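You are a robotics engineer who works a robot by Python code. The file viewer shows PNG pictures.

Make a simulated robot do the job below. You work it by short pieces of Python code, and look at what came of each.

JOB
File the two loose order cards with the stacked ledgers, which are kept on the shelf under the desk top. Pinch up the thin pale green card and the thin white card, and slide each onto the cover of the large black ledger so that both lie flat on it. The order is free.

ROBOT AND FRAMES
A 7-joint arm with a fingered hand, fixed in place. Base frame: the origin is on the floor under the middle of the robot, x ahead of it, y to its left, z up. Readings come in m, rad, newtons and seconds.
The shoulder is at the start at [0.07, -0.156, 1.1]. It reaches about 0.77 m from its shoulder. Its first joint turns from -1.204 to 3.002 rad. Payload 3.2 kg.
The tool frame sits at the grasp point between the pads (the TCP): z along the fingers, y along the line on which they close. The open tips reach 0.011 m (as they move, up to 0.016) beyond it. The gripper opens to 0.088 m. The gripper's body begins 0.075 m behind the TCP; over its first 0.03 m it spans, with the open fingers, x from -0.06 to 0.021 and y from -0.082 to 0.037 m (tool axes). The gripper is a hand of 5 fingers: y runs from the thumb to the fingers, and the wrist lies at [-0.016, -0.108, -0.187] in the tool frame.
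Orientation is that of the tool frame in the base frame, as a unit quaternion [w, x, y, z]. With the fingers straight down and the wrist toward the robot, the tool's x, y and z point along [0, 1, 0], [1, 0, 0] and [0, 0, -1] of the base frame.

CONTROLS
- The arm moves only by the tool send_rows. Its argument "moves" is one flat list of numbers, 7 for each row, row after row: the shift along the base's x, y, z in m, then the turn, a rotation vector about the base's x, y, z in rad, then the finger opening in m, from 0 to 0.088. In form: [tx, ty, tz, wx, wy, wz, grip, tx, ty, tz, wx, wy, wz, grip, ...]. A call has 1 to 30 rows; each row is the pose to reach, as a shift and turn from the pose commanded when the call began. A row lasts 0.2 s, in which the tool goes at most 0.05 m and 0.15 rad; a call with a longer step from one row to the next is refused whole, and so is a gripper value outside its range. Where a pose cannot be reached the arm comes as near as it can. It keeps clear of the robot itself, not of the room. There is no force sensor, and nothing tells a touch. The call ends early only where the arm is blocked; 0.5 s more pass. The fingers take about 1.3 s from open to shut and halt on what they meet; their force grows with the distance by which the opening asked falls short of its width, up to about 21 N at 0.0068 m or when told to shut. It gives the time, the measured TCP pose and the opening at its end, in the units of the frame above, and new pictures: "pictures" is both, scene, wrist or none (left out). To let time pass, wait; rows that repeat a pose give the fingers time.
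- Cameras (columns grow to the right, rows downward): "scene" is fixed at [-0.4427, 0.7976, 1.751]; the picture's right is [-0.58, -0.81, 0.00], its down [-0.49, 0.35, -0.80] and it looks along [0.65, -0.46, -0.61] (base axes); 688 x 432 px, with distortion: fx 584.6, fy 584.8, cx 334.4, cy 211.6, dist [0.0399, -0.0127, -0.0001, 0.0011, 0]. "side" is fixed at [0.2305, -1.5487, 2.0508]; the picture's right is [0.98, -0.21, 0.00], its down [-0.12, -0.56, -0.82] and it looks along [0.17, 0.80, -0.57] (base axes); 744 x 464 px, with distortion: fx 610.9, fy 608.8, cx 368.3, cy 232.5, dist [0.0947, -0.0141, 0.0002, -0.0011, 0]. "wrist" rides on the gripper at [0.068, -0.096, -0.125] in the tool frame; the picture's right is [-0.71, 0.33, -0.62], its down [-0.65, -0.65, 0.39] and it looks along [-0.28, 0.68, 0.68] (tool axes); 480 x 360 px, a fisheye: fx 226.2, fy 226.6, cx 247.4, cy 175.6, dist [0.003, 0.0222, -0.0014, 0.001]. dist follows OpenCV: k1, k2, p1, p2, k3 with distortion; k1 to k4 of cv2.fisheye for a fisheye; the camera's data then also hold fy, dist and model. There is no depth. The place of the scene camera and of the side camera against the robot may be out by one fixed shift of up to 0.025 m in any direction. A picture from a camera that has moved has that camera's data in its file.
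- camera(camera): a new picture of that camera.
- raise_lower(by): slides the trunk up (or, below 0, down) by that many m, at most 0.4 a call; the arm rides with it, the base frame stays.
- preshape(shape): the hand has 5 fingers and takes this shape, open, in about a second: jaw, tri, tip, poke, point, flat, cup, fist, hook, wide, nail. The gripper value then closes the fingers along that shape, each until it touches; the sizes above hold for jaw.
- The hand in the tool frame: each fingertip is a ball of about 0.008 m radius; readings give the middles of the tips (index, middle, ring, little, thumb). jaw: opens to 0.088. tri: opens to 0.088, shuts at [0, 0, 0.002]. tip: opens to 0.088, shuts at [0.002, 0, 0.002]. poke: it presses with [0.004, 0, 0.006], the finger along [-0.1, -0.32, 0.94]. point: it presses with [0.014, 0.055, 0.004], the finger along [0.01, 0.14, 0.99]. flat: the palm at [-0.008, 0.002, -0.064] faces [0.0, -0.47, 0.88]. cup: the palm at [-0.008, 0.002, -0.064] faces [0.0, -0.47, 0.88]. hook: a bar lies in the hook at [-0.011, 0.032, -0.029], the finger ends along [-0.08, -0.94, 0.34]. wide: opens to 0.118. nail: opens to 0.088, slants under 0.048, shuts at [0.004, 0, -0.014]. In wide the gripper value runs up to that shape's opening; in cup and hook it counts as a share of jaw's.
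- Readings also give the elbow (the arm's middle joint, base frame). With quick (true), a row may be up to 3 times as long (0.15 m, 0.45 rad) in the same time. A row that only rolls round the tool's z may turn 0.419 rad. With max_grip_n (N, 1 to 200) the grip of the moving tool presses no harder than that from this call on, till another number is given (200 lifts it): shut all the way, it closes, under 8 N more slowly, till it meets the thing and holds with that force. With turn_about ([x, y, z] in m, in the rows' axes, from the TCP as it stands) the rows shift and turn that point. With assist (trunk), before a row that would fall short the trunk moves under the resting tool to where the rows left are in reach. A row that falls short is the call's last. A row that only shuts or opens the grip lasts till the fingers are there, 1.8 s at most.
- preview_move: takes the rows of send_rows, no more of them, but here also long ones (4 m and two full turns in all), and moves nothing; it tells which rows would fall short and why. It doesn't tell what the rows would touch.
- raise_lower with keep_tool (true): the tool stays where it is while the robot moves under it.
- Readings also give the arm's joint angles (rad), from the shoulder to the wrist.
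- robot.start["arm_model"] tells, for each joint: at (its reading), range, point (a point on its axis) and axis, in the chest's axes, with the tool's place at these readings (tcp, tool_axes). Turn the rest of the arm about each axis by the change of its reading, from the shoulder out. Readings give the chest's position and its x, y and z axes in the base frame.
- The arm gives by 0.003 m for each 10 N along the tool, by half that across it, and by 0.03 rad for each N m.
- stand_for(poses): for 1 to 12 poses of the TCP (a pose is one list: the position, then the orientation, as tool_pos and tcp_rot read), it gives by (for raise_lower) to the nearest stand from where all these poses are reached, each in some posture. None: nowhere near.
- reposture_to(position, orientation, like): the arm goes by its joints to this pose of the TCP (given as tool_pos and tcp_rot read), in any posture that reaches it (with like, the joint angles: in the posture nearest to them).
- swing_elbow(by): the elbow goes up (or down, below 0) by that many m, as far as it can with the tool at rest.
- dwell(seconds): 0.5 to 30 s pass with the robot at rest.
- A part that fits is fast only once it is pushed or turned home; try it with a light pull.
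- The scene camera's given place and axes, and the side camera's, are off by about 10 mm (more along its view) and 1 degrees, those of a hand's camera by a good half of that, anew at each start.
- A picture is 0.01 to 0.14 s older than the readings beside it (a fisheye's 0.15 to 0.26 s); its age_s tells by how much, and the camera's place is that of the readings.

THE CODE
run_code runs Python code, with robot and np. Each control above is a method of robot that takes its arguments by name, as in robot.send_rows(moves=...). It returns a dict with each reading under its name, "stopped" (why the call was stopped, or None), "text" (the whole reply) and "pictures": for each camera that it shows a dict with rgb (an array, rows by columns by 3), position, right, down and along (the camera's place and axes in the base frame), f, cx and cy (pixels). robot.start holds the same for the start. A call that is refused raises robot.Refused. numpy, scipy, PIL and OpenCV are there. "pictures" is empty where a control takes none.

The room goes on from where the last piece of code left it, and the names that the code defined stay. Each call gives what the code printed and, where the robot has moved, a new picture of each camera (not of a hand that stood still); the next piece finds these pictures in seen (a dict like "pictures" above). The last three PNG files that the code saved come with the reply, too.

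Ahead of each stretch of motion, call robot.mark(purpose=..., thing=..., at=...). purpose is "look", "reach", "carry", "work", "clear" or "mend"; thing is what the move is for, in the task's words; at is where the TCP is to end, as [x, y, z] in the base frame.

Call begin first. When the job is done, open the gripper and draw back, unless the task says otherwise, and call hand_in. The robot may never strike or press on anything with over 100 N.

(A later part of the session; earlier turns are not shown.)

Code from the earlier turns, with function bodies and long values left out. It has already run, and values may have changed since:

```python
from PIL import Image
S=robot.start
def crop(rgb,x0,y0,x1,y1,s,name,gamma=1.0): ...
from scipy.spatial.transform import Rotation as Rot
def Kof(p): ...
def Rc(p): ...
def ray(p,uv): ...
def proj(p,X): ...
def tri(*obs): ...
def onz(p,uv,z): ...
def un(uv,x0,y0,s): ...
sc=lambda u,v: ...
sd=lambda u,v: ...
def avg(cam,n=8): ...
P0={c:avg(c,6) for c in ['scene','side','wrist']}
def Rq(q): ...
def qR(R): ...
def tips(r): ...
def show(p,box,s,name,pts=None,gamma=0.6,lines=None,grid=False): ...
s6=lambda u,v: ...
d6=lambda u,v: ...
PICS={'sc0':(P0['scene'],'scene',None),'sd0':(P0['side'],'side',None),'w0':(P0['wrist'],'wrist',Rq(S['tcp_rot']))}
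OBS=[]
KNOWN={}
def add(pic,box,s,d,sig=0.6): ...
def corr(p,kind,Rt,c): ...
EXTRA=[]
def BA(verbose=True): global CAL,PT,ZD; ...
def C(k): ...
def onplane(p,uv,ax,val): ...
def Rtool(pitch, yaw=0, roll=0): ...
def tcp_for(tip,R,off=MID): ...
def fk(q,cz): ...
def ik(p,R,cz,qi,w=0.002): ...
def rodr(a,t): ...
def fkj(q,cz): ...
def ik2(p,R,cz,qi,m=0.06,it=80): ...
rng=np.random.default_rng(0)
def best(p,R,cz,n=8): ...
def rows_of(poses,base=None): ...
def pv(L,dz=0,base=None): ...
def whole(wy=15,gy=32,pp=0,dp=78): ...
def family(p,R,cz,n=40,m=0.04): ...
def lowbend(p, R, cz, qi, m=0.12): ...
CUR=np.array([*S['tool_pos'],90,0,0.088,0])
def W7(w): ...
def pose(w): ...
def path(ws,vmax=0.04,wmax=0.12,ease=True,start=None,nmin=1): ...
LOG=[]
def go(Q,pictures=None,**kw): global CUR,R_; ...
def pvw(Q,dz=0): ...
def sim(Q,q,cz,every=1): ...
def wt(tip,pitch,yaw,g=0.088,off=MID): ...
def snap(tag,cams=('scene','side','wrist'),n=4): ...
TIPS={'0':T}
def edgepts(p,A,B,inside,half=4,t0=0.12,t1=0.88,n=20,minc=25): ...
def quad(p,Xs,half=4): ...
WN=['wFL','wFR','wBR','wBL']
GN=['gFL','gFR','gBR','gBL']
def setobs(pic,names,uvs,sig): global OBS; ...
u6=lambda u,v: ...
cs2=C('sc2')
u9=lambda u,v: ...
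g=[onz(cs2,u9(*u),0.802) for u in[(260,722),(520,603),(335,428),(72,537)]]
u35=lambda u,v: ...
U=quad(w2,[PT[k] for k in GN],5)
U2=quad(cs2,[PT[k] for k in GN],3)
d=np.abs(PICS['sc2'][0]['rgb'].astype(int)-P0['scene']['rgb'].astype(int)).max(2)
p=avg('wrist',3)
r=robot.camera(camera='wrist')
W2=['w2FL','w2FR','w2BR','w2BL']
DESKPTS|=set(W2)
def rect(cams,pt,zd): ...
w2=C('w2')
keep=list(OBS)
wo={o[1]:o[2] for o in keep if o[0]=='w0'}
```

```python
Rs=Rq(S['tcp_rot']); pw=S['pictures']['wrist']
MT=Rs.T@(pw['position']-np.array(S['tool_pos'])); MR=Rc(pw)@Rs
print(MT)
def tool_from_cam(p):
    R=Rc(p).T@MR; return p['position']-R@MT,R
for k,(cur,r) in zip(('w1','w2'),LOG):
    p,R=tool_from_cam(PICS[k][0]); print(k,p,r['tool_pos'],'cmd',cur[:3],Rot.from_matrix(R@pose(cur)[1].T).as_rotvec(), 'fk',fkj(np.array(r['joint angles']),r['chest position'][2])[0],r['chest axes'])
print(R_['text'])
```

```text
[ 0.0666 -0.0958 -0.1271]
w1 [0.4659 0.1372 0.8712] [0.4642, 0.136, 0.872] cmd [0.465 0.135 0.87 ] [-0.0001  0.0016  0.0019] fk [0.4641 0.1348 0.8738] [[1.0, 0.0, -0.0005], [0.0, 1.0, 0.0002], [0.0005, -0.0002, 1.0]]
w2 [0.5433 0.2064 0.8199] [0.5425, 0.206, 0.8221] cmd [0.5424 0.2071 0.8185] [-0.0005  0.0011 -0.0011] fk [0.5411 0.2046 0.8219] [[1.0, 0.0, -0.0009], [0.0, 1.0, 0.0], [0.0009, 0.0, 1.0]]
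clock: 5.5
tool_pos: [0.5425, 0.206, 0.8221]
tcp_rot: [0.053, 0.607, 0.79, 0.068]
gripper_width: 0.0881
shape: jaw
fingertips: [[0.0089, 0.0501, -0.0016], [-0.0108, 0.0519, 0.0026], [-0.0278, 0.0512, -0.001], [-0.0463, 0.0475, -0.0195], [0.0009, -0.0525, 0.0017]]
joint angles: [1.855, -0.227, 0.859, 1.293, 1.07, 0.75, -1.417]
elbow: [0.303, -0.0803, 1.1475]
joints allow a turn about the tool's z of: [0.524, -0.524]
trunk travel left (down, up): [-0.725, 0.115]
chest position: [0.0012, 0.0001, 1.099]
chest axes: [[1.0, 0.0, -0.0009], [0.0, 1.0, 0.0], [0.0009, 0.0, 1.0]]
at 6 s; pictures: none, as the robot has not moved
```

```python
OBS[:]=keep
for tag in '12':
    p,R=tool_from_cam(PICS['w'+tag][0]); TIPS[tag]=p+np.array(S['fingertips'])@R.T
    KNOWN['t0_'+tag]=TIPS[tag][0];KNOWN['t4_'+tag]=TIPS[tag][4]
BA(False); print(ZD,PT['w2FL'],TIPS['2'][1])
def snap(tag,cams=('scene','side','wrist'),n=4):
    for c in cams:
        p=avg(c,n); PICS[{'scene':'sc','side':'sd','wrist':'w'}[c]+tag]=(p,c,tool_from_cam(p)[1] if c=='wrist' else None)
    p,R=tool_from_cam(PICS['w'+tag][0]); TIPS[tag]=p+np.array(R_['fingertips'])@R.T
    print('settled',p,'err',p-CUR[:3],Rot.from_matrix(R@pose(CUR)[1].T).as_rotvec())
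a=wt([0.581,0.225,0.816],80,15); b=wt([0.578,0.228,0.8050],80,15)
robot.mark(purpose='reach',thing='thin white card',at=[round(float(x),3) for x in b[:3]])
Q=path([a,b],vmax=0.012)
print(np.array(Q)[:,:3])
r=go(Q); print(r['fingertips'])
snap('3',('scene','wrist')); print(TIPS['3'])
show(C('w3'),(170,100,330,260),6,'a.png',TIPS['3'],gamma=0.8)
```

```text
0.7998605461368863 [0.537  0.2736 0.8007] [0.5959 0.2093 0.8263]
[[0.5388 0.211  0.8179]
 [0.5325 0.2178 0.8144]
 [0.5276 0.2229 0.8078]
 [0.5258 0.2247 0.8014]
 [0.5254 0.2251 0.7985]]
stopped None t 6.9 pos [0.5238, 0.2245, 0.8015] err [-0.0016 -0.0006  0.003 ] roterr [-0.0001  0.0003 -0.0013] w 0.0881 
 q [1.714, -0.241, 0.953, 1.248, 0.941, 0.855, -1.426] elbow [0.3051, -0.0739, 1.1175] chest [0.0015, 0.0014, 1.1009]
[[0.0089, 0.0501, -0.0016], [-0.0108, 0.0519, 0.0026], [-0.0278, 0.0512, -0.001], [-0.0463, 0.0475, -0.0195], [0.0009, -0.0525, 0.0017]]
settled [0.5242 0.2266 0.8012] err [-0.0012  0.0015  0.0027] [-0.0033 -0.0001  0.0005]
[[0.5693 0.248  0.8114]
 [0.5768 0.2296 0.8077]
 [0.5799 0.2128 0.8112]
 [0.5781 0.1933 0.8288]
 [0.4743 0.2141 0.7905]]
at 7 s; pictures: scene, wrist, side, a.png
```

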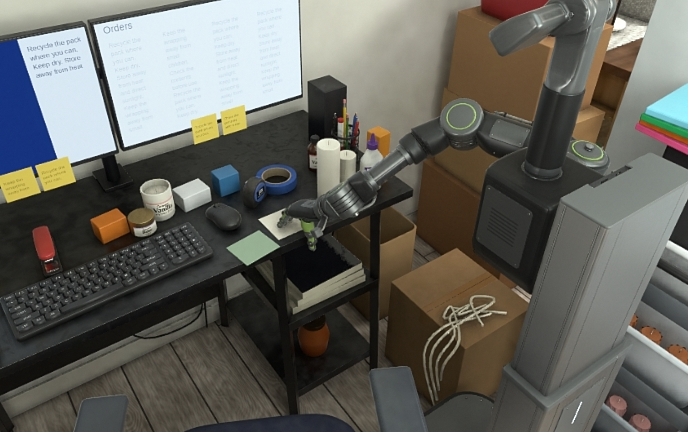

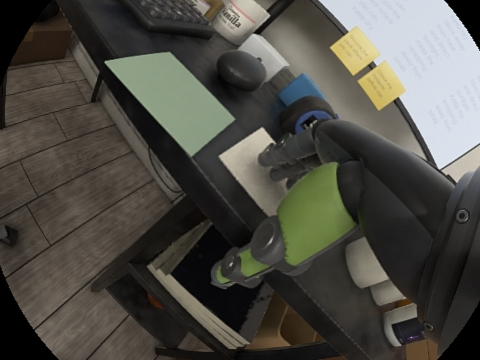

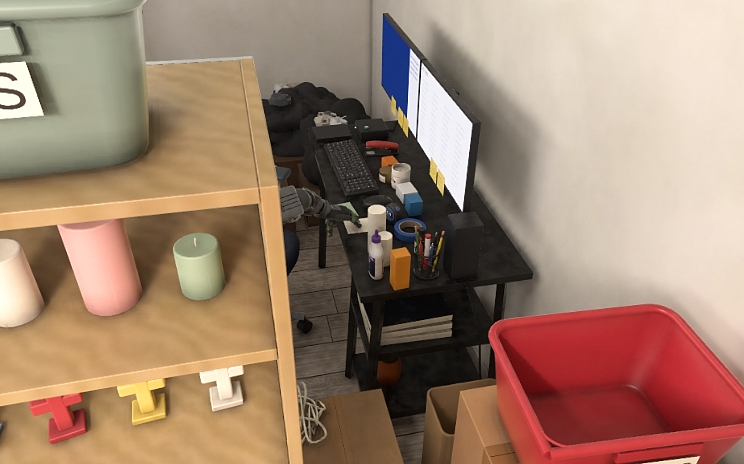

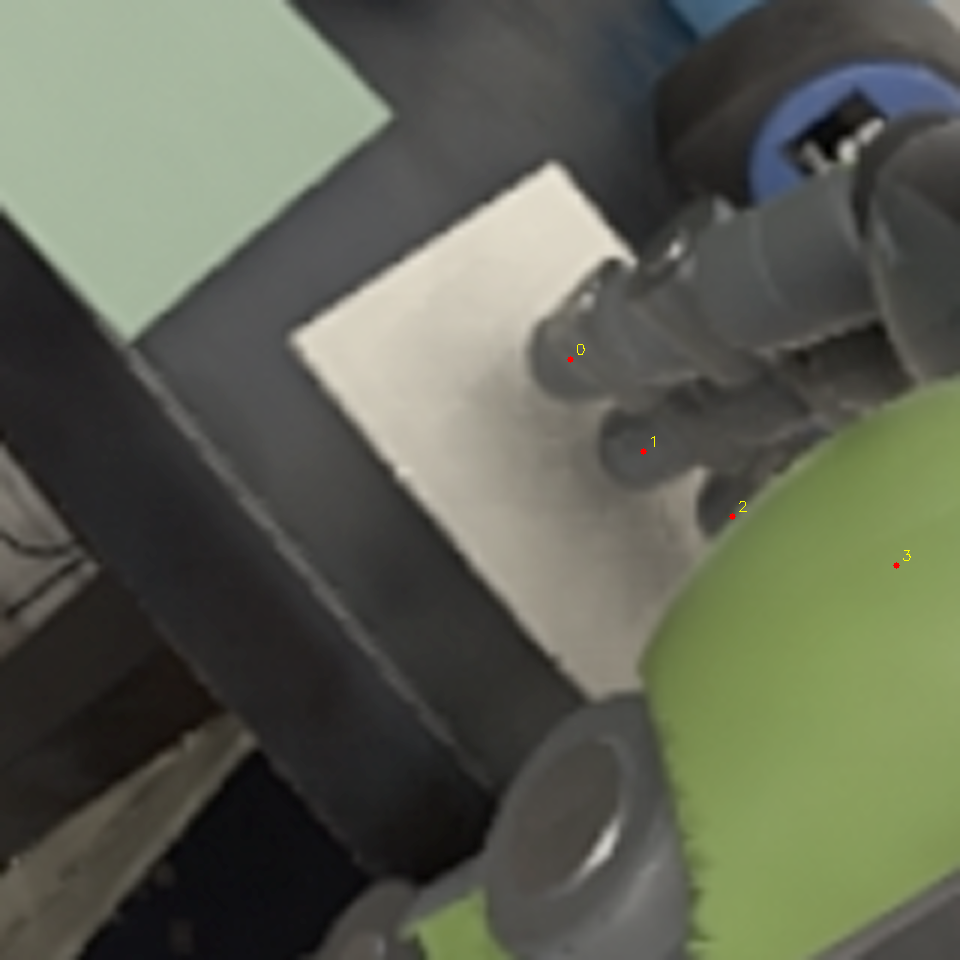

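```python
a=wt([0.5765,0.2275,0.8035],80,15); b=wt([0.5205,0.213,0.8035],80,15)
robot.mark(purpose='work',thing='thin white card',at=[round(float(x),3) for x in b[:3]])
Q=[W7(a)]+path([b],vmax=0.011,start=a)
print(np.array(Q)[:,:3])
r=go(Q); print(r['fingertips'])
snap('4',('scene','wrist')); print(TIPS['4'])
show(C('w4'),(150,80,330,280),5,'a.png',TIPS['4'],gamma=0.8)
show(C('sc4'),(220,180,350,280),8,'b.png',TIPS['4'],gamma=0.7)
```

```text
[[0.5239 0.2246 0.797 ]
 [0.5183 0.2231 0.797 ]
 [0.5083 0.2205 0.797 ]
 [0.4982 0.2179 0.797 ]
 [0.4881 0.2153 0.797 ]
 [0.478  0.2127 0.797 ]
 [0.4709 0.2109 0.797 ]
 [0.4679 0.2101 0.797 ]]
stopped None t 8.8 pos [0.4663, 0.2126, 0.8015] err [-0.0016  0.0025  0.0045] roterr [ 0.0025 -0.0065 -0.004 ] w 0.0872 
 q [1.798, -0.185, 0.953, 1.548, 0.84, 0.981, -1.208] elbow [0.3082, -0.0858, 1.1355] chest [0.0011, 0.0014, 1.1009]
[[0.0089, 0.0501, -0.0016], [-0.0108, 0.0519, 0.0026], [-0.0278, 0.0512, -0.001], [-0.0463, 0.0475, -0.0195], [-0.0004, -0.0533, 0.0023]]
settled [0.4667 0.214  0.8001] err [-0.0012  0.0039  0.0031] [ 0.001  -0.0064 -0.0014]
[[0.5117 0.2352 0.8107]
 [0.5193 0.2168 0.8069]
 [0.5223 0.2    0.8103]
 [0.5204 0.1804 0.8279]
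 [0.4165 0.2002 0.7882]]
at 9 s; pictures: scene, wrist, side, a.png, b.png
```

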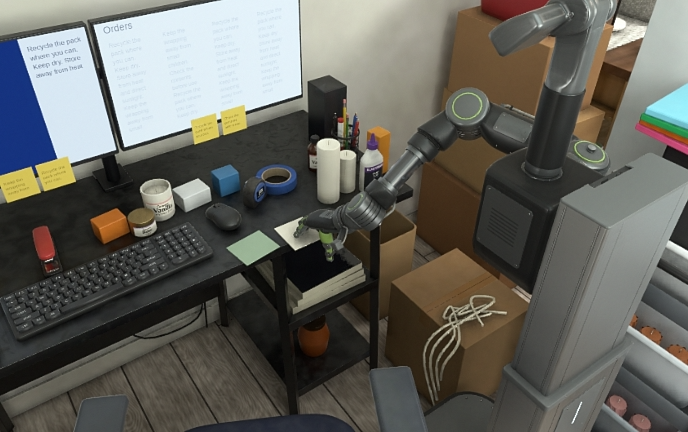

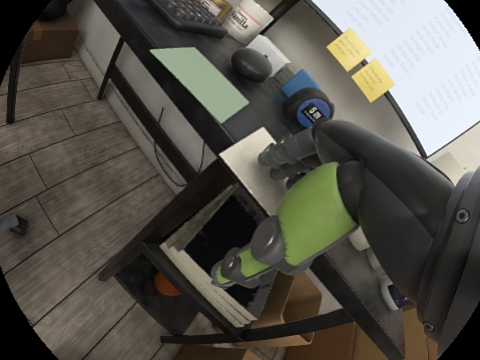

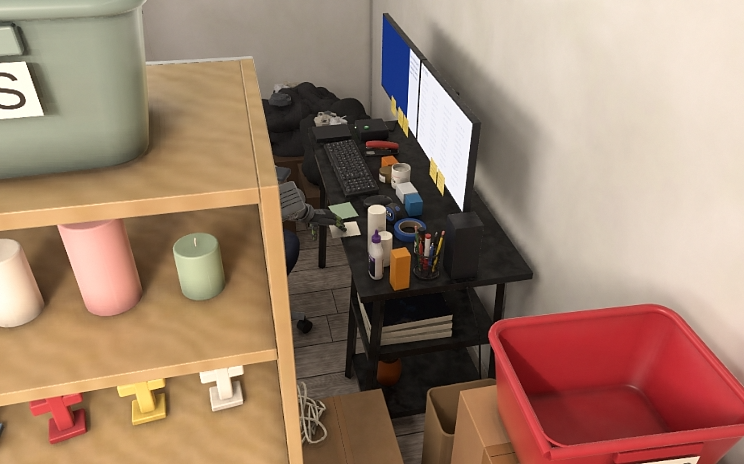

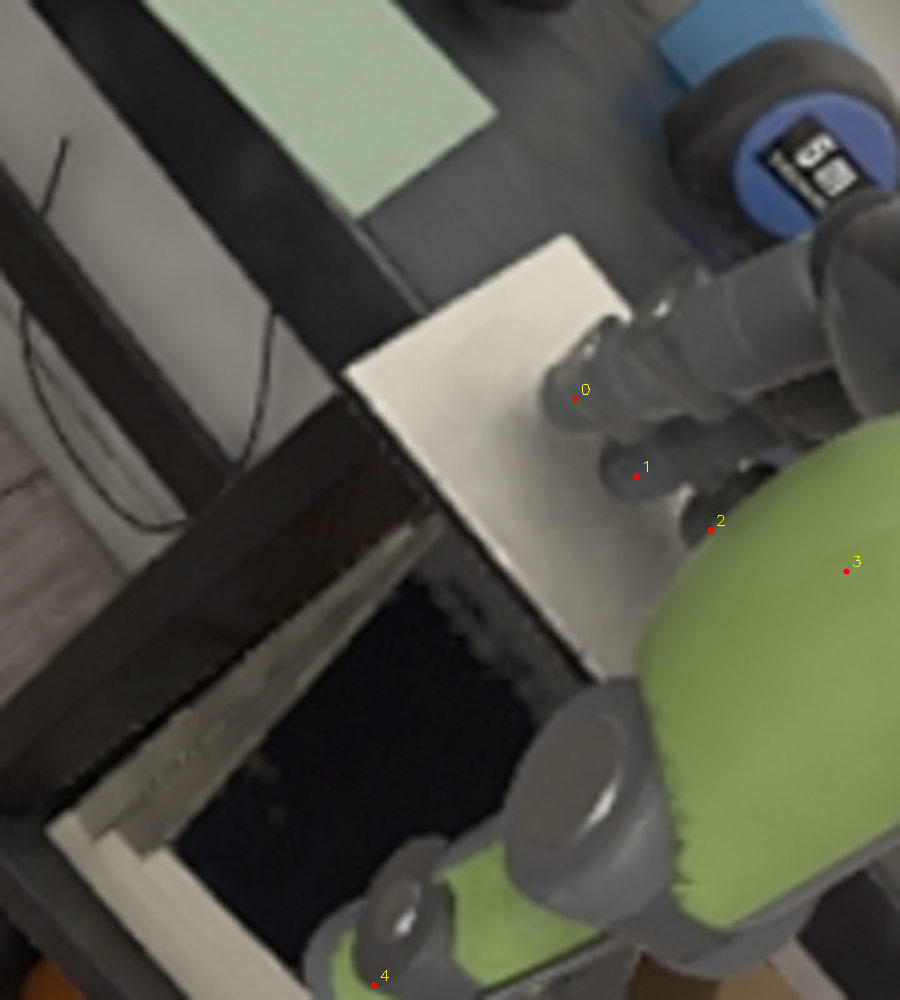

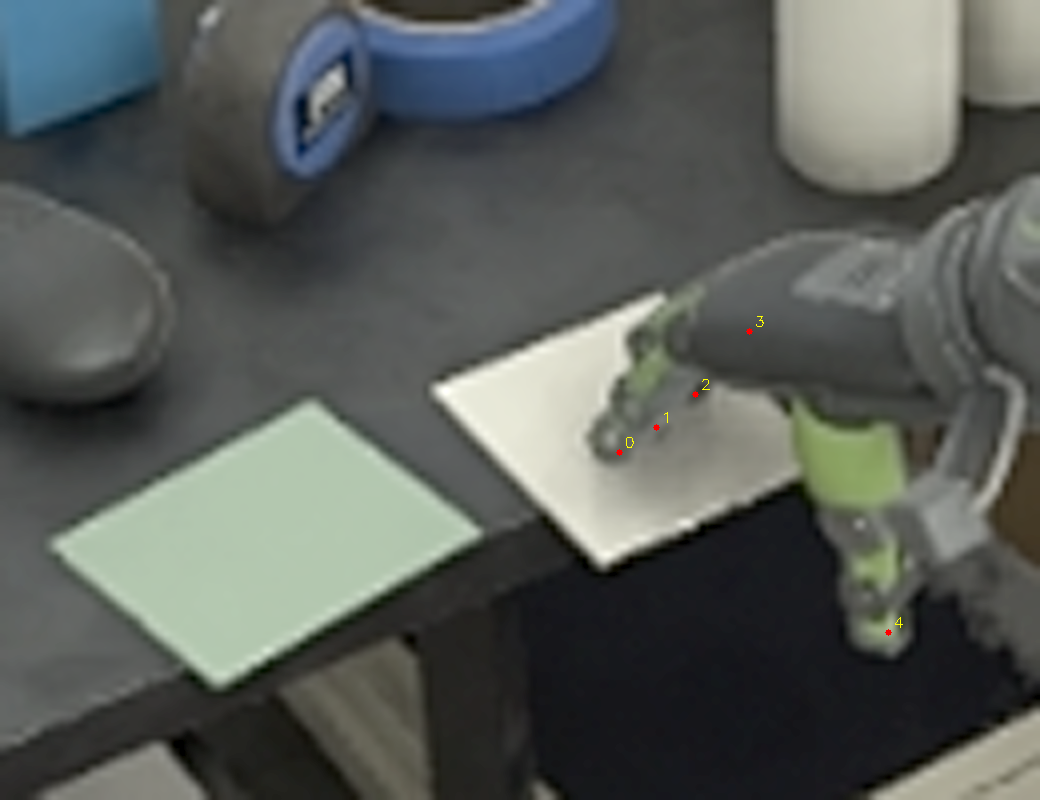

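```python
w4=C('w4'); u5=lambda u,v:un((u,v),150,80,5); u8=lambda u,v:un((u,v),220,180,8)
print('wrist',[onz(w4,u5(*u),0.801) for u in[(343,372),(600,680),(570,233)]],'green FR',onz(w4,u5(358,218),0.801))
print('scene',[onz(C('sc4'),u8(*u),0.801) for u in[(603,572),(800,474),(660,293),(430,389)]],'green FR',onz(C('sc4'),u8(485,535),0.801))
Q=path([(0.467,0.21,0.806,72,15,.088),(0.462,0.21,0.808,55,15,.088)],vmax=0.02,wmax=0.11)
print(np.array(Q).round(3)); print(pvw(Q))
q=sim(Q,np.array(R_['joint angles']),1.1,3)
for cz in np.linspace(1.1,0.77,7):
    q,e=ik2(*pose(Q[-1])[:2],cz,q); print(round(cz,2),q.round(2),fkj(q,cz)[2][3])
```

```text
wrist [array([0.4771, 0.2622, 0.801 ]), array([0.4777, 0.2006, 0.801 ]), array([0.5832, 0.261 , 0.801 ])] green FR [0.5105 0.2839 0.801 ]
scene [array([0.4768, 0.2635, 0.801 ]), array([0.4803, 0.1887, 0.801 ]), array([0.5819, 0.1748, 0.801 ]), array([0.5824, 0.2615, 0.801 ])] green FR [0.512  0.2839 0.801 ]
[[ 0.468  0.21   0.801 76.978 15.     0.088  0.   ]
 [ 0.467  0.21   0.806 71.484 15.     0.088  0.   ]
 [ 0.466  0.21   0.807 65.989 15.     0.088  0.   ]
 [ 0.464  0.21   0.808 60.495 15.     0.088  0.   ]
 [ 0.463  0.21   0.808 56.648 15.     0.088  0.   ]
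 [ 0.462  0.21   0.808 55.    15.     0.088  0.   ]]
every row is in reach
fingertips at the last pose, as now bent (base frame): [[0.498, 0.23, 0.84], [0.507, 0.213, 0.838], [0.508, 0.194, 0.841], [0.499, 0.173, 0.854], [0.421, 0.2, 0.778]]
0 [ 0.468  0.21   0.801 76.978 15.   ] 0.0 [ 1.8  -0.19  0.94  1.57  0.77  1.   -1.14]
3 [ 0.464  0.21   0.808 60.495 15.   ] 0.0 [ 1.77 -0.26  0.84  1.65  0.44  1.24 -0.84]
5 [ 0.462  0.21   0.808 55.    15.   ] 0.0 [ 1.74 -0.3   0.79  1.65  0.36  1.33 -0.76]
1.1 [ 1.74 -0.3   0.79  1.65  0.36  1.33 -0.76] [ 0.301  -0.0633  1.1201]
1.05 [ 1.89 -0.23  0.9   1.78  0.44  1.33 -0.84] [ 0.3006 -0.0796  1.1037]
0.99 [ 2.02 -0.14  1.01  1.86  0.54  1.31 -0.93] [ 0.2949 -0.0978  1.0825]
0.94 [ 2.13 -0.06  1.12  1.91  0.65  1.29 -1.03] [ 0.2854 -0.1164  1.0559]
0.88 [ 2.22  0.01  1.22  1.92  0.77  1.26 -1.16] [ 0.2736 -0.1333  1.0238]
0.82 [ 2.3   0.07  1.31  1.88  0.9   1.24 -1.3 ] [ 0.261  -0.1468  0.9865]
0.77 [ 2.36  0.11  1.4   1.81  1.03  1.23 -1.44] [ 0.2489 -0.1552  0.9451]
at 9 s; pictures: scene, wrist, side
```

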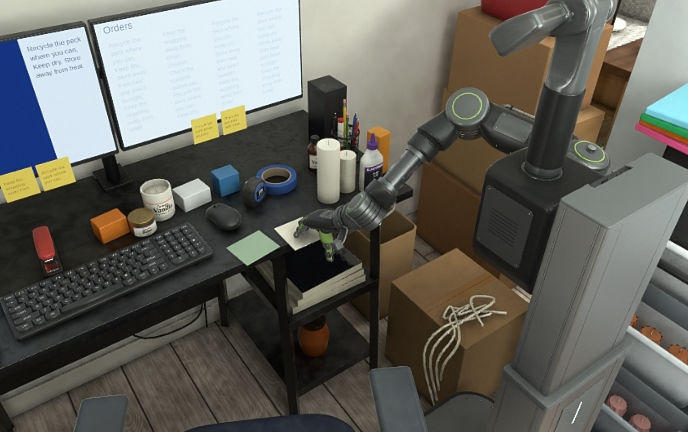

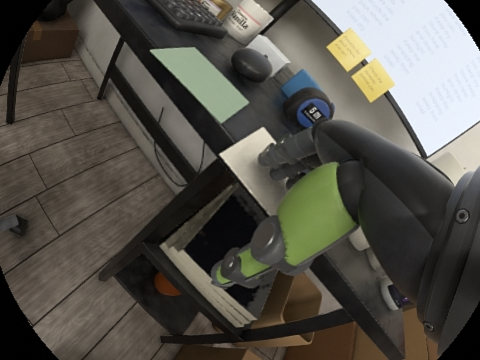

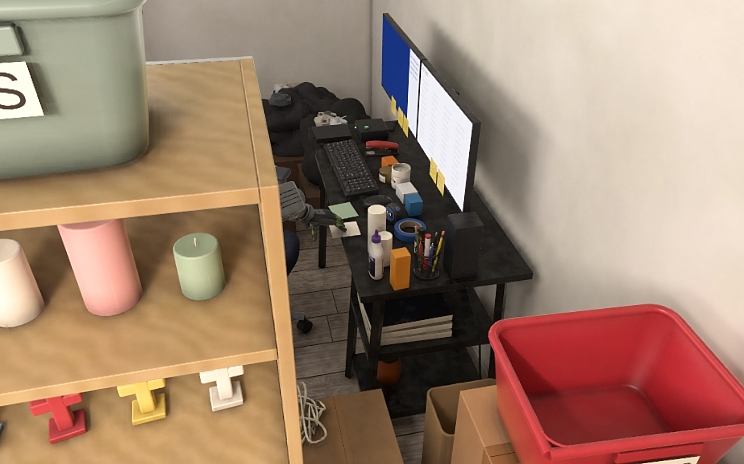

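```python
robot.mark(purpose='reach',thing='thin white card',at=[0.491,0.219,0.801])
r=go(Q)
def after(r):
    global R_
    R_=r; print(r['stopped'],r['clock'],r['tool_pos'],'err',np.array(r['tool_pos'])-CUR[:3],Rot.from_matrix(Rq(r['tcp_rot'])@pose(CUR)[1].T).as_rotvec(),'\n q',r['joint angles'],'elbow',r['elbow'],'chest',r['chest position'])
r=robot.raise_lower(by=-0.33,keep_tool=True); after(r); print(r['text'])
```

```text
stopped None t 10.5 pos [0.4608, 0.2113, 0.8107] err [-0.0012  0.0013  0.0027] roterr [-0.0018 -0.0054 -0.0038] w 0.0879 
 q [1.689, -0.223, 0.873, 1.679, 0.3, 1.372, -0.866] elbow [0.3047, -0.0796, 1.1024] chest [0.0009, -0.0011, 1.0928]
None 15.9 [0.4605, 0.2113, 0.8128] err [-0.0015  0.0013  0.0048] [ 0.     -0.002  -0.0017] 
 q [2.255, 0.12, 1.508, 1.791, 0.967, 1.328, -1.532] elbow [0.2647, -0.1578, 0.9209] chest [-0.0001, -0.0008, 0.7636]
clock: 15.9
tool_pos: [0.4605, 0.2113, 0.8128]
tcp_rot: [0.184, 0.581, 0.756, 0.239]
gripper_width: 0.0879
shape: jaw
fingertips: [[0.0089, 0.0501, -0.0016], [-0.0096, 0.0507, 0.004], [-0.0278, 0.0512, -0.001], [-0.0463, 0.0475, -0.0195], [-0.0004, -0.0533, 0.0023]]
joint angles: [2.255, 0.12, 1.508, 1.791, 0.967, 1.328, -1.532]
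elbow: [0.2647, -0.1578, 0.9209]
trunk travel left (down, up): [-0.388, 0.452]
chest position: [-0.0001, -0.0008, 0.7636]
chest axes: [[1.0, 0.0, -0.0005], [0.0, 1.0, 0.0002], [0.0005, -0.0002, 1.0]]
at 16 s; pictures: scene, wrist, side
```

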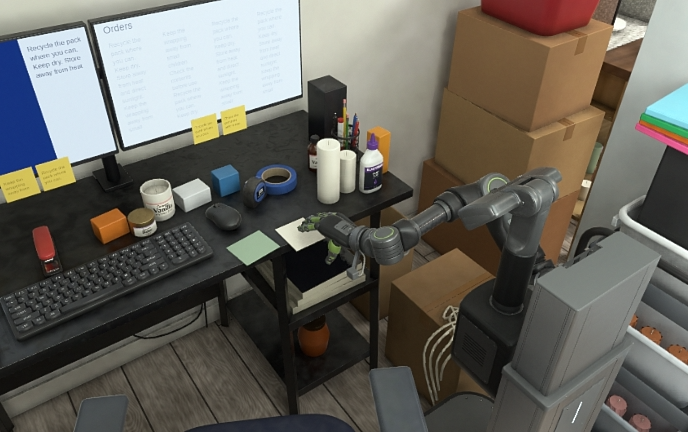

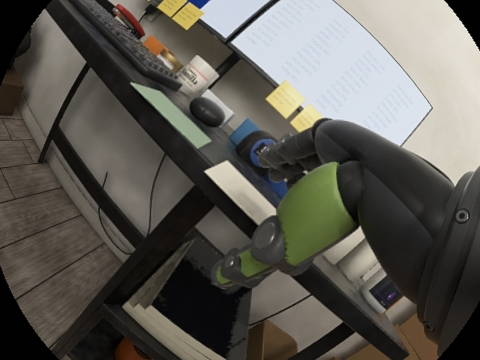

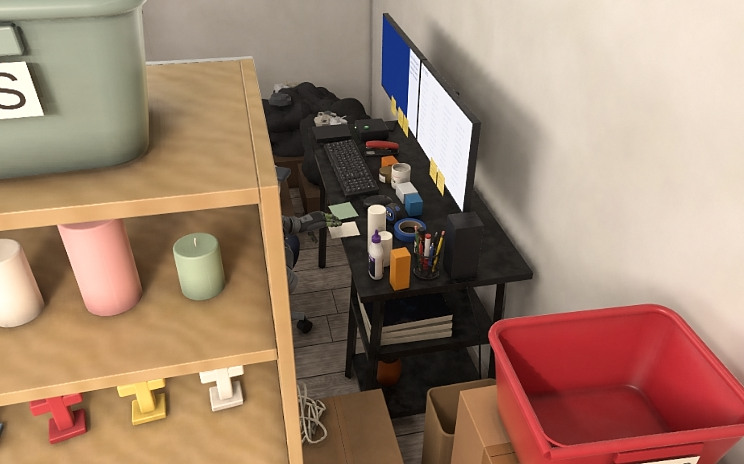

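```python
def cmd_now():
    # recover the commanded pose from previews (nothing moves)
    est=[]
    F=np.array(R_['fingertips'])
    for k in range(4):
        d=rng.uniform(-0.002,0.002,3)
        r=robot.preview_move(moves=list(map(float,d))+[0,0,0,float(CUR[5])])
        X=np.array(r['fingertips at the last pose, as now bent (base frame)'])-d
        est.append((X-F@pose(CUR)[1].T).mean(0))
    return np.mean(est,0)
print('cmd',cmd_now(),'CUR',CUR)
snap('5')
def rest(wy=15,gy=35,pp=5):
    return [W7(w) for w in [(0.491,0.219,0.801,pp,wy,.05),(0.405,0.15,0.81,pp,wy,0),(0.405,0.06,0.72,pp,wy,0),(0.44,0.03,0.56,pp,wy,0),(0.55,0.03,0.54,pp,wy,0),wt([0.63,0.03,0.545],55,wy),(0.45,0.06,0.58,55,wy,.088),(0.43,0.27,0.80,35,gy,.088),wt([0.545,0.34,0.81],35,gy),(0.49,0.335,0.80,pp,gy,.05),(0.42,0.28,0.81,pp,gy,0),(0.43,0.13,0.58,pp,gy-8,0),(0.55,0.135,0.54,pp,gy-8,0),wt([0.63,0.135,0.545],55,gy-8)]]
print(pvw(rest()))
p,R,_=pose(CUR); ss=[q for q in family(p,R,0.7636,60) if q[5]>0]; ss.sort(key=lambda q:fkj(q,.7636)[2][3][2])
for q in ss[::2]: print('   ',q.round(2),fkj(q,.7636)[2][3].round(2))
```

```text
cmd [0.4607 0.2116 0.8103] CUR [ 0.462  0.21   0.808 55.    15.     0.088  0.   ]
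settled [0.4618 0.2117 0.8118] err [-0.0002  0.0017  0.0038] [-0.0055 -0.0031 -0.0019]
every row is in reach
fingertips at the last pose, as now bent (base frame): [[0.617, 0.152, 0.549], [0.628, 0.138, 0.546], [0.634, 0.12, 0.55], [0.63, 0.097, 0.563], [0.547, 0.107, 0.488]]
    [ 1.03 -0.36  2.31  1.8  -0.23  1.73 -2.5 ] [ 0.27 -0.05  0.66]
    [ 1.44 -0.07  2.08  1.8   0.26  1.72 -2.08] [ 0.32 -0.12  0.75]
    [ 1.64  0.03  1.95  1.8   0.46  1.66 -1.91] [ 0.32 -0.14  0.79]
    [ 1.78  0.08  1.84  1.8   0.59  1.59 -1.8 ] [ 0.31 -0.15  0.82]
    [ 2.87 -0.07  1.05  1.8   1.4   0.82 -1.29] [ 0.15 -0.11  1.  ]
    [ 2.91 -0.1   1.03  1.8   1.43  0.78 -1.28] [ 0.14 -0.11  1.  ]
    [ 2.92 -0.11  1.02  1.8   1.44  0.76 -1.27] [ 0.14 -0.11  1.  ]
at 16 s; pictures: scene, wrist, side
```

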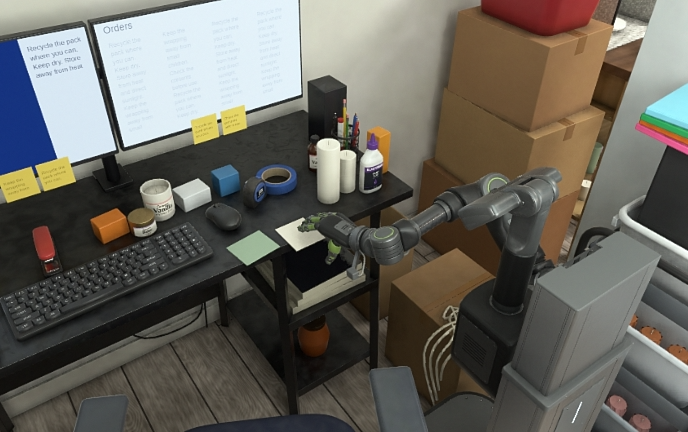

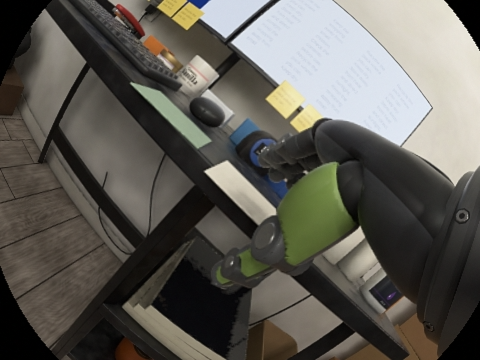

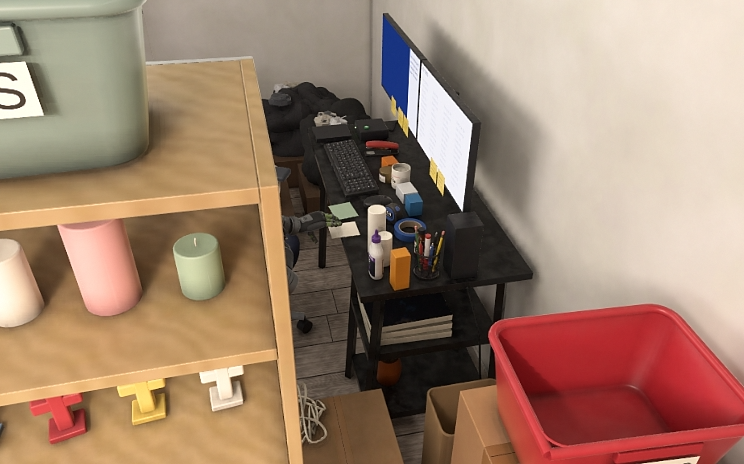

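```python
CUR[:3]=[0.4607,0.2116,0.8103]
for wy,gy,pp in ((15,35,0),(8,35,5),(8,30,0),(22,40,5),(10,30,10)): print(wy,gy,pp,pvw(rest(wy,gy,pp))[:140])
Lg=[PT['lFL'],PT['lFR'],PT['l3FL'],PT['l3FR']]
show(C('w5'),(80,170,400,360),3.6,'a.png',Lg,gamma=0.45)
show(C('w4'),(80,160,400,360),3.6,'b.png',Lg,gamma=0.45)
```

```text
15 35 0 every row is in reach
fingertips at the last pose, as now bent (base frame): [[0.618, 0.151, 0.547], [0.629, 0.136, 0.543], [0.635, 0.118, 0
8 35 5 every row is in reach
fingertips at the last pose, as now bent (base frame): [[0.618, 0.151, 0.547], [0.629, 0.136, 0.543], [0.635, 0.118, 0
8 30 0 every row is in reach
fingertips at the last pose, as now bent (base frame): [[0.619, 0.152, 0.547], [0.63, 0.137, 0.543], [0.634, 0.118, 0.
22 40 5 every row is in reach
fingertips at the last pose, as now bent (base frame): [[0.617, 0.15, 0.547], [0.629, 0.136, 0.543], [0.637, 0.119, 0.
10 30 10 every row is in reach
fingertips at the last pose, as now bent (base frame): [[0.619, 0.152, 0.547], [0.63, 0.137, 0.543], [0.634, 0.118, 0.
at 16 s; pictures: scene, wrist, side, a.png, b.png
```

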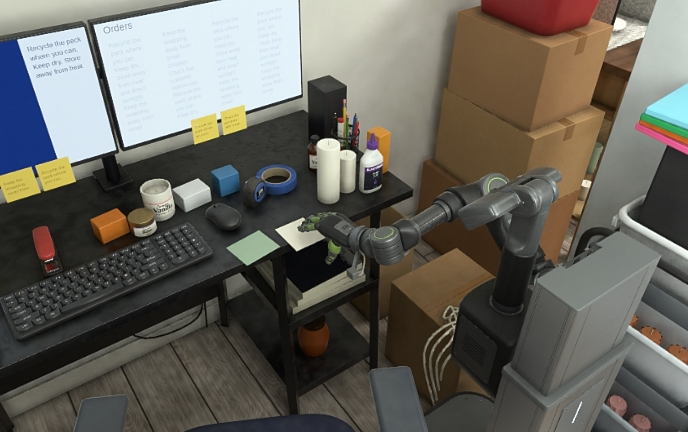

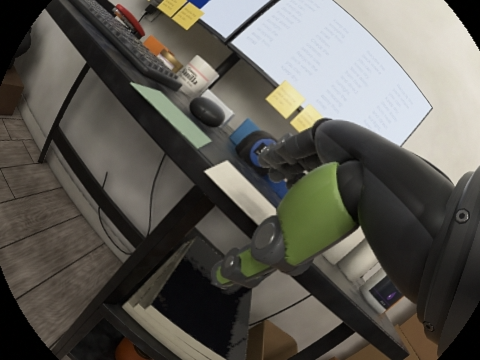

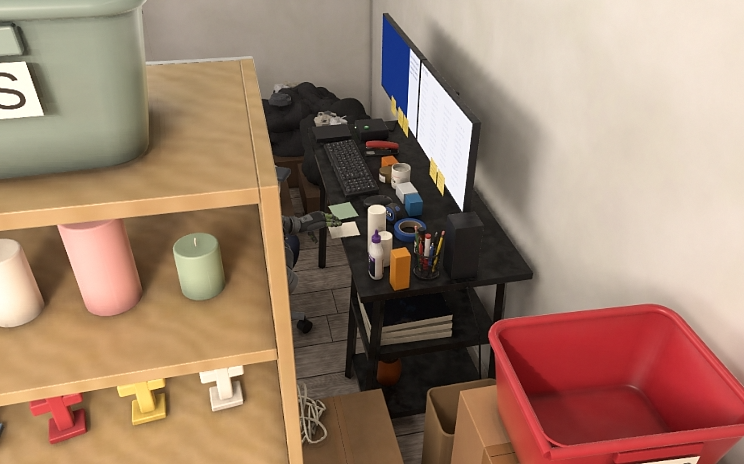

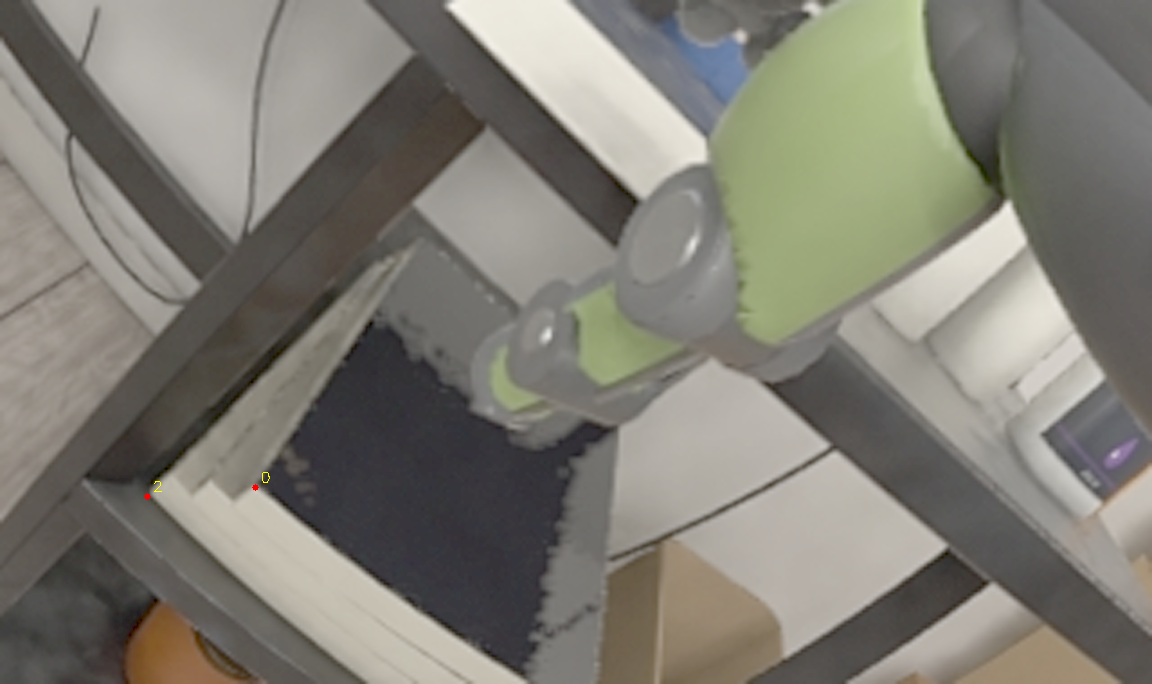

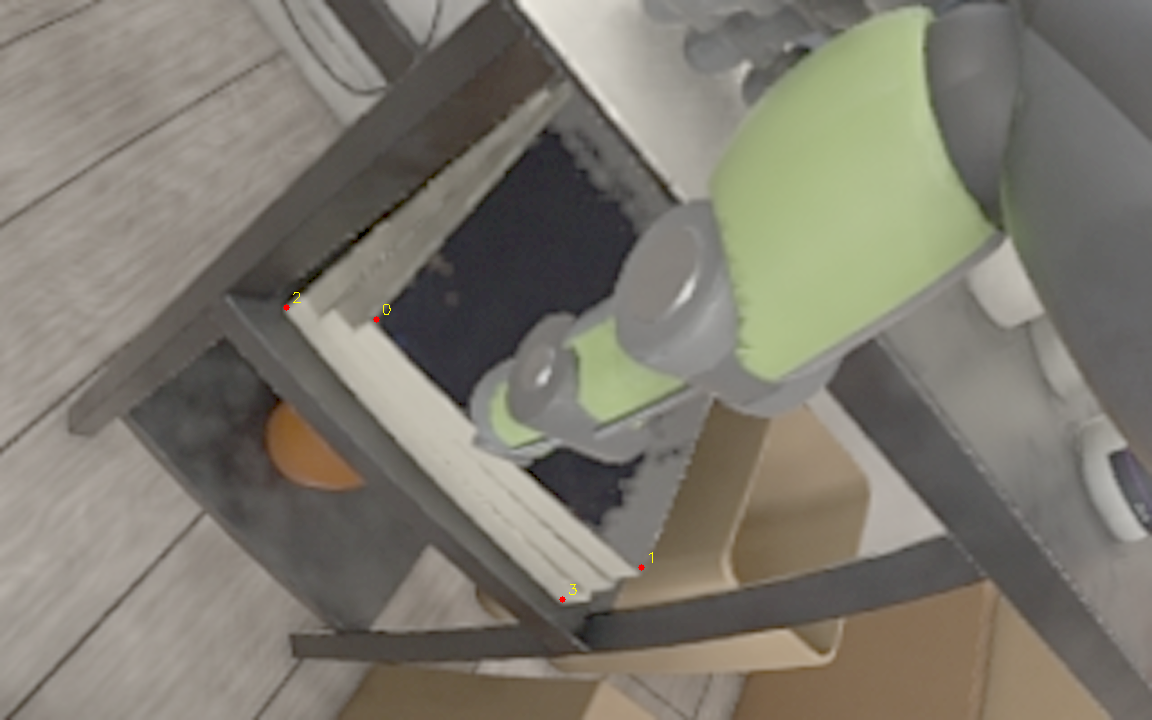

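```python
add('w5',(80,170),3.6,{'lFL':(256,484),'l3FL':(150,491),'sFL':(84,478)},0.7)
add('w4',(80,160),3.6,{'lFL':(376,319),'l3FL':(288,305),'lFR':(640,573),'l3FR':(563,603),'sFL':(226,295),'sFR':(588,646),'bxFL':(597,680)},0.7)
add('w1',(100,170),6,{'sFL':(50,347),'sFR':(625,918)},0.7)
add('sc0',(215,185),6,{'sFL':(440,838),'sFR':(975,568)},0.7)
for pic in('w3','w4','w5'):
    Uq=quad(C(pic),[PT[k] for k in GN],4); print(pic,(Uq-proj(C(pic),[PT[k] for k in GN])).round(1).tolist())
    if pic!='w5': setobs(pic,GN,Uq,0.7)
OBS[:]=[(o[0],o[1],o[2],max(o[3],0.7) if o[0][0]=='w' else o[3]) for o in OBS]
EXTRA[:]=[rect,lambda cams,pt,zd:[(pt['lFL'][2]-pt['lFR'][2])/0.001,(pt['l3FL'][2]-pt['l3FR'][2])/0.001,(pt['sFL'][2]-pt['sFR'][2])/0.001,(pt['sFL'][2]-pt['l3FL'][2])/0.003]]
BA()
zl=PT['lFL'][2]
print('ledger left edge',[onz(C('w5'),un(u,80,170,3.6),zl) for u in[(300,420),(370,322),(420,240)]],'right',onz(C('w4'),un((700,450),80,160,3.6),zl),onz(C('sd0'),d6(738,263),zl))
```

```text
w3 [[-2.9, 1.5], [-2.9, 1.4], [-1.6, 0.5], [-2.1, 0.6]]
w4 [[-2.6, -0.0], [-2.1, 0.5], [-0.8, -0.1], [-1.3, -0.1]]
w5 [[0.3, -2.7], [1.8, -1.4], [2.3, -1.4], [1.7, -1.9]]
cost 46.67572332604081 ZD 0.8004366301584944 +- 0.001222057991854113
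{'scene': array([ 0.0013,  0.0045, -0.0027, -0.0038,  0.0114, -0.0006]), 'side': array([-0.0014,  0.0007,  0.0021, -0.0056,  0.0044, -0.0125]), 'wrist': array([-0.0004, -0.0009,  0.0059,  0.0015, -0.0025,  0.005 ]), 'shift': array([-0.0002,  0.0085, -0.001 ])}
bxFL [ 0.576  -0.1605  0.3755] sd [0.0022 0.002  0.003 ]
bxFR [ 0.5745 -0.4587  0.3805] sd [0.0036 0.0045 0.0063]
dBR [ 1.0743 -0.1519  0.8004] sd [0.0034 0.0028 0.0014]
dFR [ 0.5107 -0.1488  0.8002] sd [0.0013 0.0013 0.0013]
gBL [0.5831 0.3971 0.8015] sd [0.0018 0.0012 0.0013]
gBR [0.5973 0.2963 0.8017] sd [0.0018 0.0011 0.0013]
gFL [0.4967 0.3851 0.8013] sd [0.0017 0.0011 0.0012]
gFR [0.5109 0.2843 0.8013] sd [0.0016 0.001  0.0013]
glue [ 0.5824 -0.0486  0.9756] sd [0.002  0.002  0.0019]
l3FL [0.5773 0.2204 0.4587] sd [0.0025 0.0014 0.0032]
l3FR [ 0.5651 -0.0418  0.4588] sd [0.0026 0.0024 0.0033]
lFL [0.5685 0.1892 0.539 ] sd [0.0025 0.0014 0.0031]
lFR [ 0.574  -0.0282  0.5391] sd [0.0027 0.0025 0.0032]
oLL [ 0.6624 -0.0954  0.9298] sd [0.0019 0.0015 0.0016]
oLS [ 0.6677 -0.1388  0.9301] sd [0.0022 0.0015 0.0016]
oSL [ 0.6143 -0.1006  0.9302] sd [0.0027 0.0021 0.0021]
oSS [ 0.6185 -0.1432  0.9305] sd [0.0019 0.0014 0.0016]
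obSS [ 0.6196 -0.1435  0.8005] sd [0.0015 0.0014 0.0014]
sFL [0.5527 0.25   0.458 ] sd [0.0026 0.0015 0.0034]
sFR [ 0.5518 -0.0761  0.4579] sd [0.0026 0.0028 0.0035]
w2BL [0.6389 0.275  0.8015] sd [0.002  0.0013 0.0014]
w2FL [0.5366 0.2738 0.8012] sd [0.0017 0.0011 0.0014]
wBL [0.658  0.2536 0.8014] sd [0.002  0.0013 0.0014]
wBR [0.6586 0.1671 0.8015] sd [0.0019 0.0013 0.0014]
wFL [0.5557 0.2529 0.8016] sd [0.0017 0.0012 0.0013]
wFR [0.5563 0.1663 0.8015] sd [0.0016 0.0012 0.0014]
big [('w1', 'bxFL', array([1.7, 0.5])), ('w2', 'gFL', array([-1.4,  0.6])), ('w2', 'gFR', array([-1.9,  0.4])), ('w2', 'gBR', array([-1.6,  0.2])), ('w2', 'gBL', array([-1.6,  0.3]))]
ledger left edge [array([0.6233, 0.1903, 0.539 ]), array([0.7343, 0.1915, 0.539 ]), array([0.859 , 0.1985, 0.539 ])] right [ 0.6778 -0.0327  0.539 ] [ 0.8736 -0.0177  0.539 ]
at 16 s; pictures: none, as the robot has not moved
```

```python
r=robot.preshape(shape='tri'); after(r); print(r['fingertips'],r['gripper_width'])
print('cmd',cmd_now())
Q=path([(0.472,0.216,0.806,28,12,.07),(0.4905,0.221,0.8015,3,10,.036)],vmax=0.02,wmax=0.11)
print(np.array(Q).round(3)); print(pvw(Q))
sim(Q,np.array(R_['joint angles']),0.7636,3)
```

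```text
None 16.8 [0.461, 0.2114, 0.811] err [ 0.0003 -0.0002  0.0007] [-0.0023 -0.0009  0.0007] 
 q [2.253, 0.12, 1.506, 1.792, 0.965, 1.328, -1.531] elbow [0.2647, -0.1578, 0.9209] chest [-0.0001, -0.0008, 0.7637]
[[0.0095, 0.0501, -0.0008], [-0.0096, 0.0507, 0.004], [-0.0293, -0.0046, -0.0438], [-0.0415, -0.0078, -0.0482], [-0.0004, -0.0533, 0.0023]] 0.088
cmd [0.4608 0.2117 0.8105]
[[ 0.462  0.212  0.81  51.665 14.581  0.087  0.   ]
 [ 0.464  0.213  0.809 45.598 13.851  0.084  0.   ]
 [ 0.466  0.214  0.808 39.526 13.166  0.08   0.   ]
 [ 0.469  0.215  0.807 33.448 12.528  0.075  0.   ]
 [ 0.472  0.216  0.806 27.366 11.941  0.069  0.   ]
 [ 0.476  0.217  0.805 21.279 11.397  0.063  0.   ]
 [ 0.48   0.218  0.804 15.189 10.888  0.055  0.   ]
 [ 0.485  0.22   0.803  9.096 10.421  0.046  0.   ]
 [ 0.489  0.221  0.802  4.829 10.121  0.039  0.   ]
 [ 0.49   0.221  0.802  3.    10.     0.036  0.   ]]
every row is in reach
fingertips at the last pose, as now bent (base frame): [[0.49, 0.231, 0.852], [0.499, 0.213, 0.852], [0.452, 0.185, 0.8], [0.45, 0.171, 0.796], [0.49, 0.221, 0.749]]
0 [ 0.462  0.212  0.81  51.665 14.581] 0.0 [ 2.26  0.11  1.48  1.82  0.89  1.34 -1.46]
3 [ 0.469  0.215  0.807 33.448 12.528] 0.0 [ 2.27  0.02  1.32  1.9   0.53  1.47 -1.17]
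6 [ 0.48   0.218  0.804 15.189 10.888] 0.0 [ 2.24 -0.14  1.12  1.83  0.24  1.67 -0.96]
9 [ 0.49   0.221  0.802  3.    10.   ] 0.0 [ 2.19 -0.27  0.98  1.7   0.09  1.79 -0.86]
at 17 s; pictures: scene, wrist, side
```

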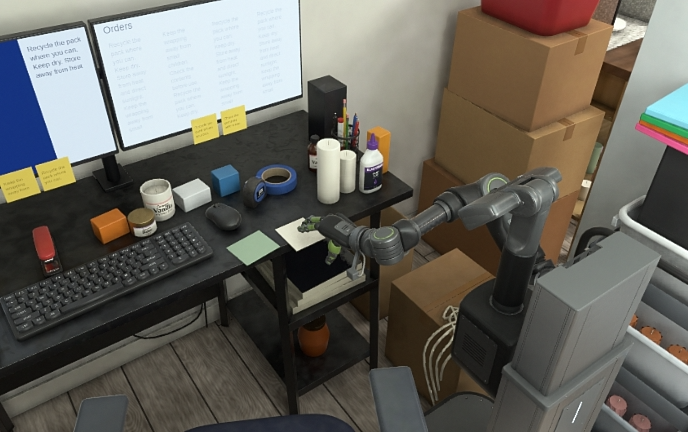

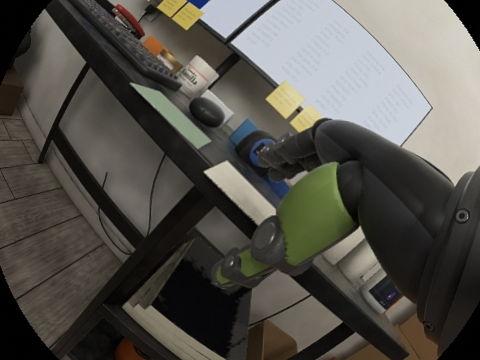

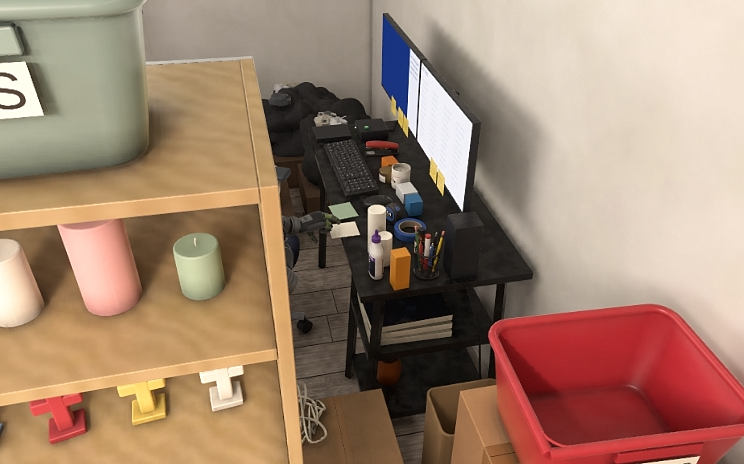

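```python
Q=path([(0.470,0.216,0.806,28,12,.07),(0.489,0.221,0.8015,3,10,.036)],vmax=0.02,wmax=0.11)
r=go(Q); print(r['fingertips'])
snap('6'); print(TIPS['6'])
WC=np.array([[0.477,0.262,0.801],[0.478,0.176,0.801],[0.580,0.176,0.801],[0.580,0.262,0.801]])
show(C('w6'),(150,100,350,290),5,'a.png',np.r_[TIPS['6'],WC],gamma=0.7)
show(C('sc6'),(240,190,370,290),8,'b.png',np.r_[TIPS['6'],WC],gamma=0.7)
```

```text
stopped None t 19.3 pos [0.4891, 0.2206, 0.8017] err [ 0.0001 -0.0004  0.0002] roterr [ 0.0005 -0.0001 -0.0023] w 0.0375 
 q [2.21, -0.274, 0.976, 1.709, 0.108, 1.796, -0.85] elbow [0.2652, -0.0657, 0.8894] chest [0.0, -0.0006, 0.7637]
[[0.0091, 0.0239, 0.0036], [-0.01, 0.0249, 0.0034], [-0.0278, -0.0045, -0.0484], [-0.0413, -0.0068, -0.054], [0.0013, -0.0231, 0.0018]]
settled [0.4915 0.222  0.8031] err [0.0025 0.001  0.0016] [-0.0019 -0.0018 -0.0034]
[[0.4947 0.2318 0.8268]
 [0.4978 0.2129 0.8279]
 [0.4484 0.1863 0.8012]
 [0.4451 0.172  0.7992]
 [0.4919 0.2233 0.78  ]]
at 19 s; pictures: scene, wrist, side, a.png, b.png
```

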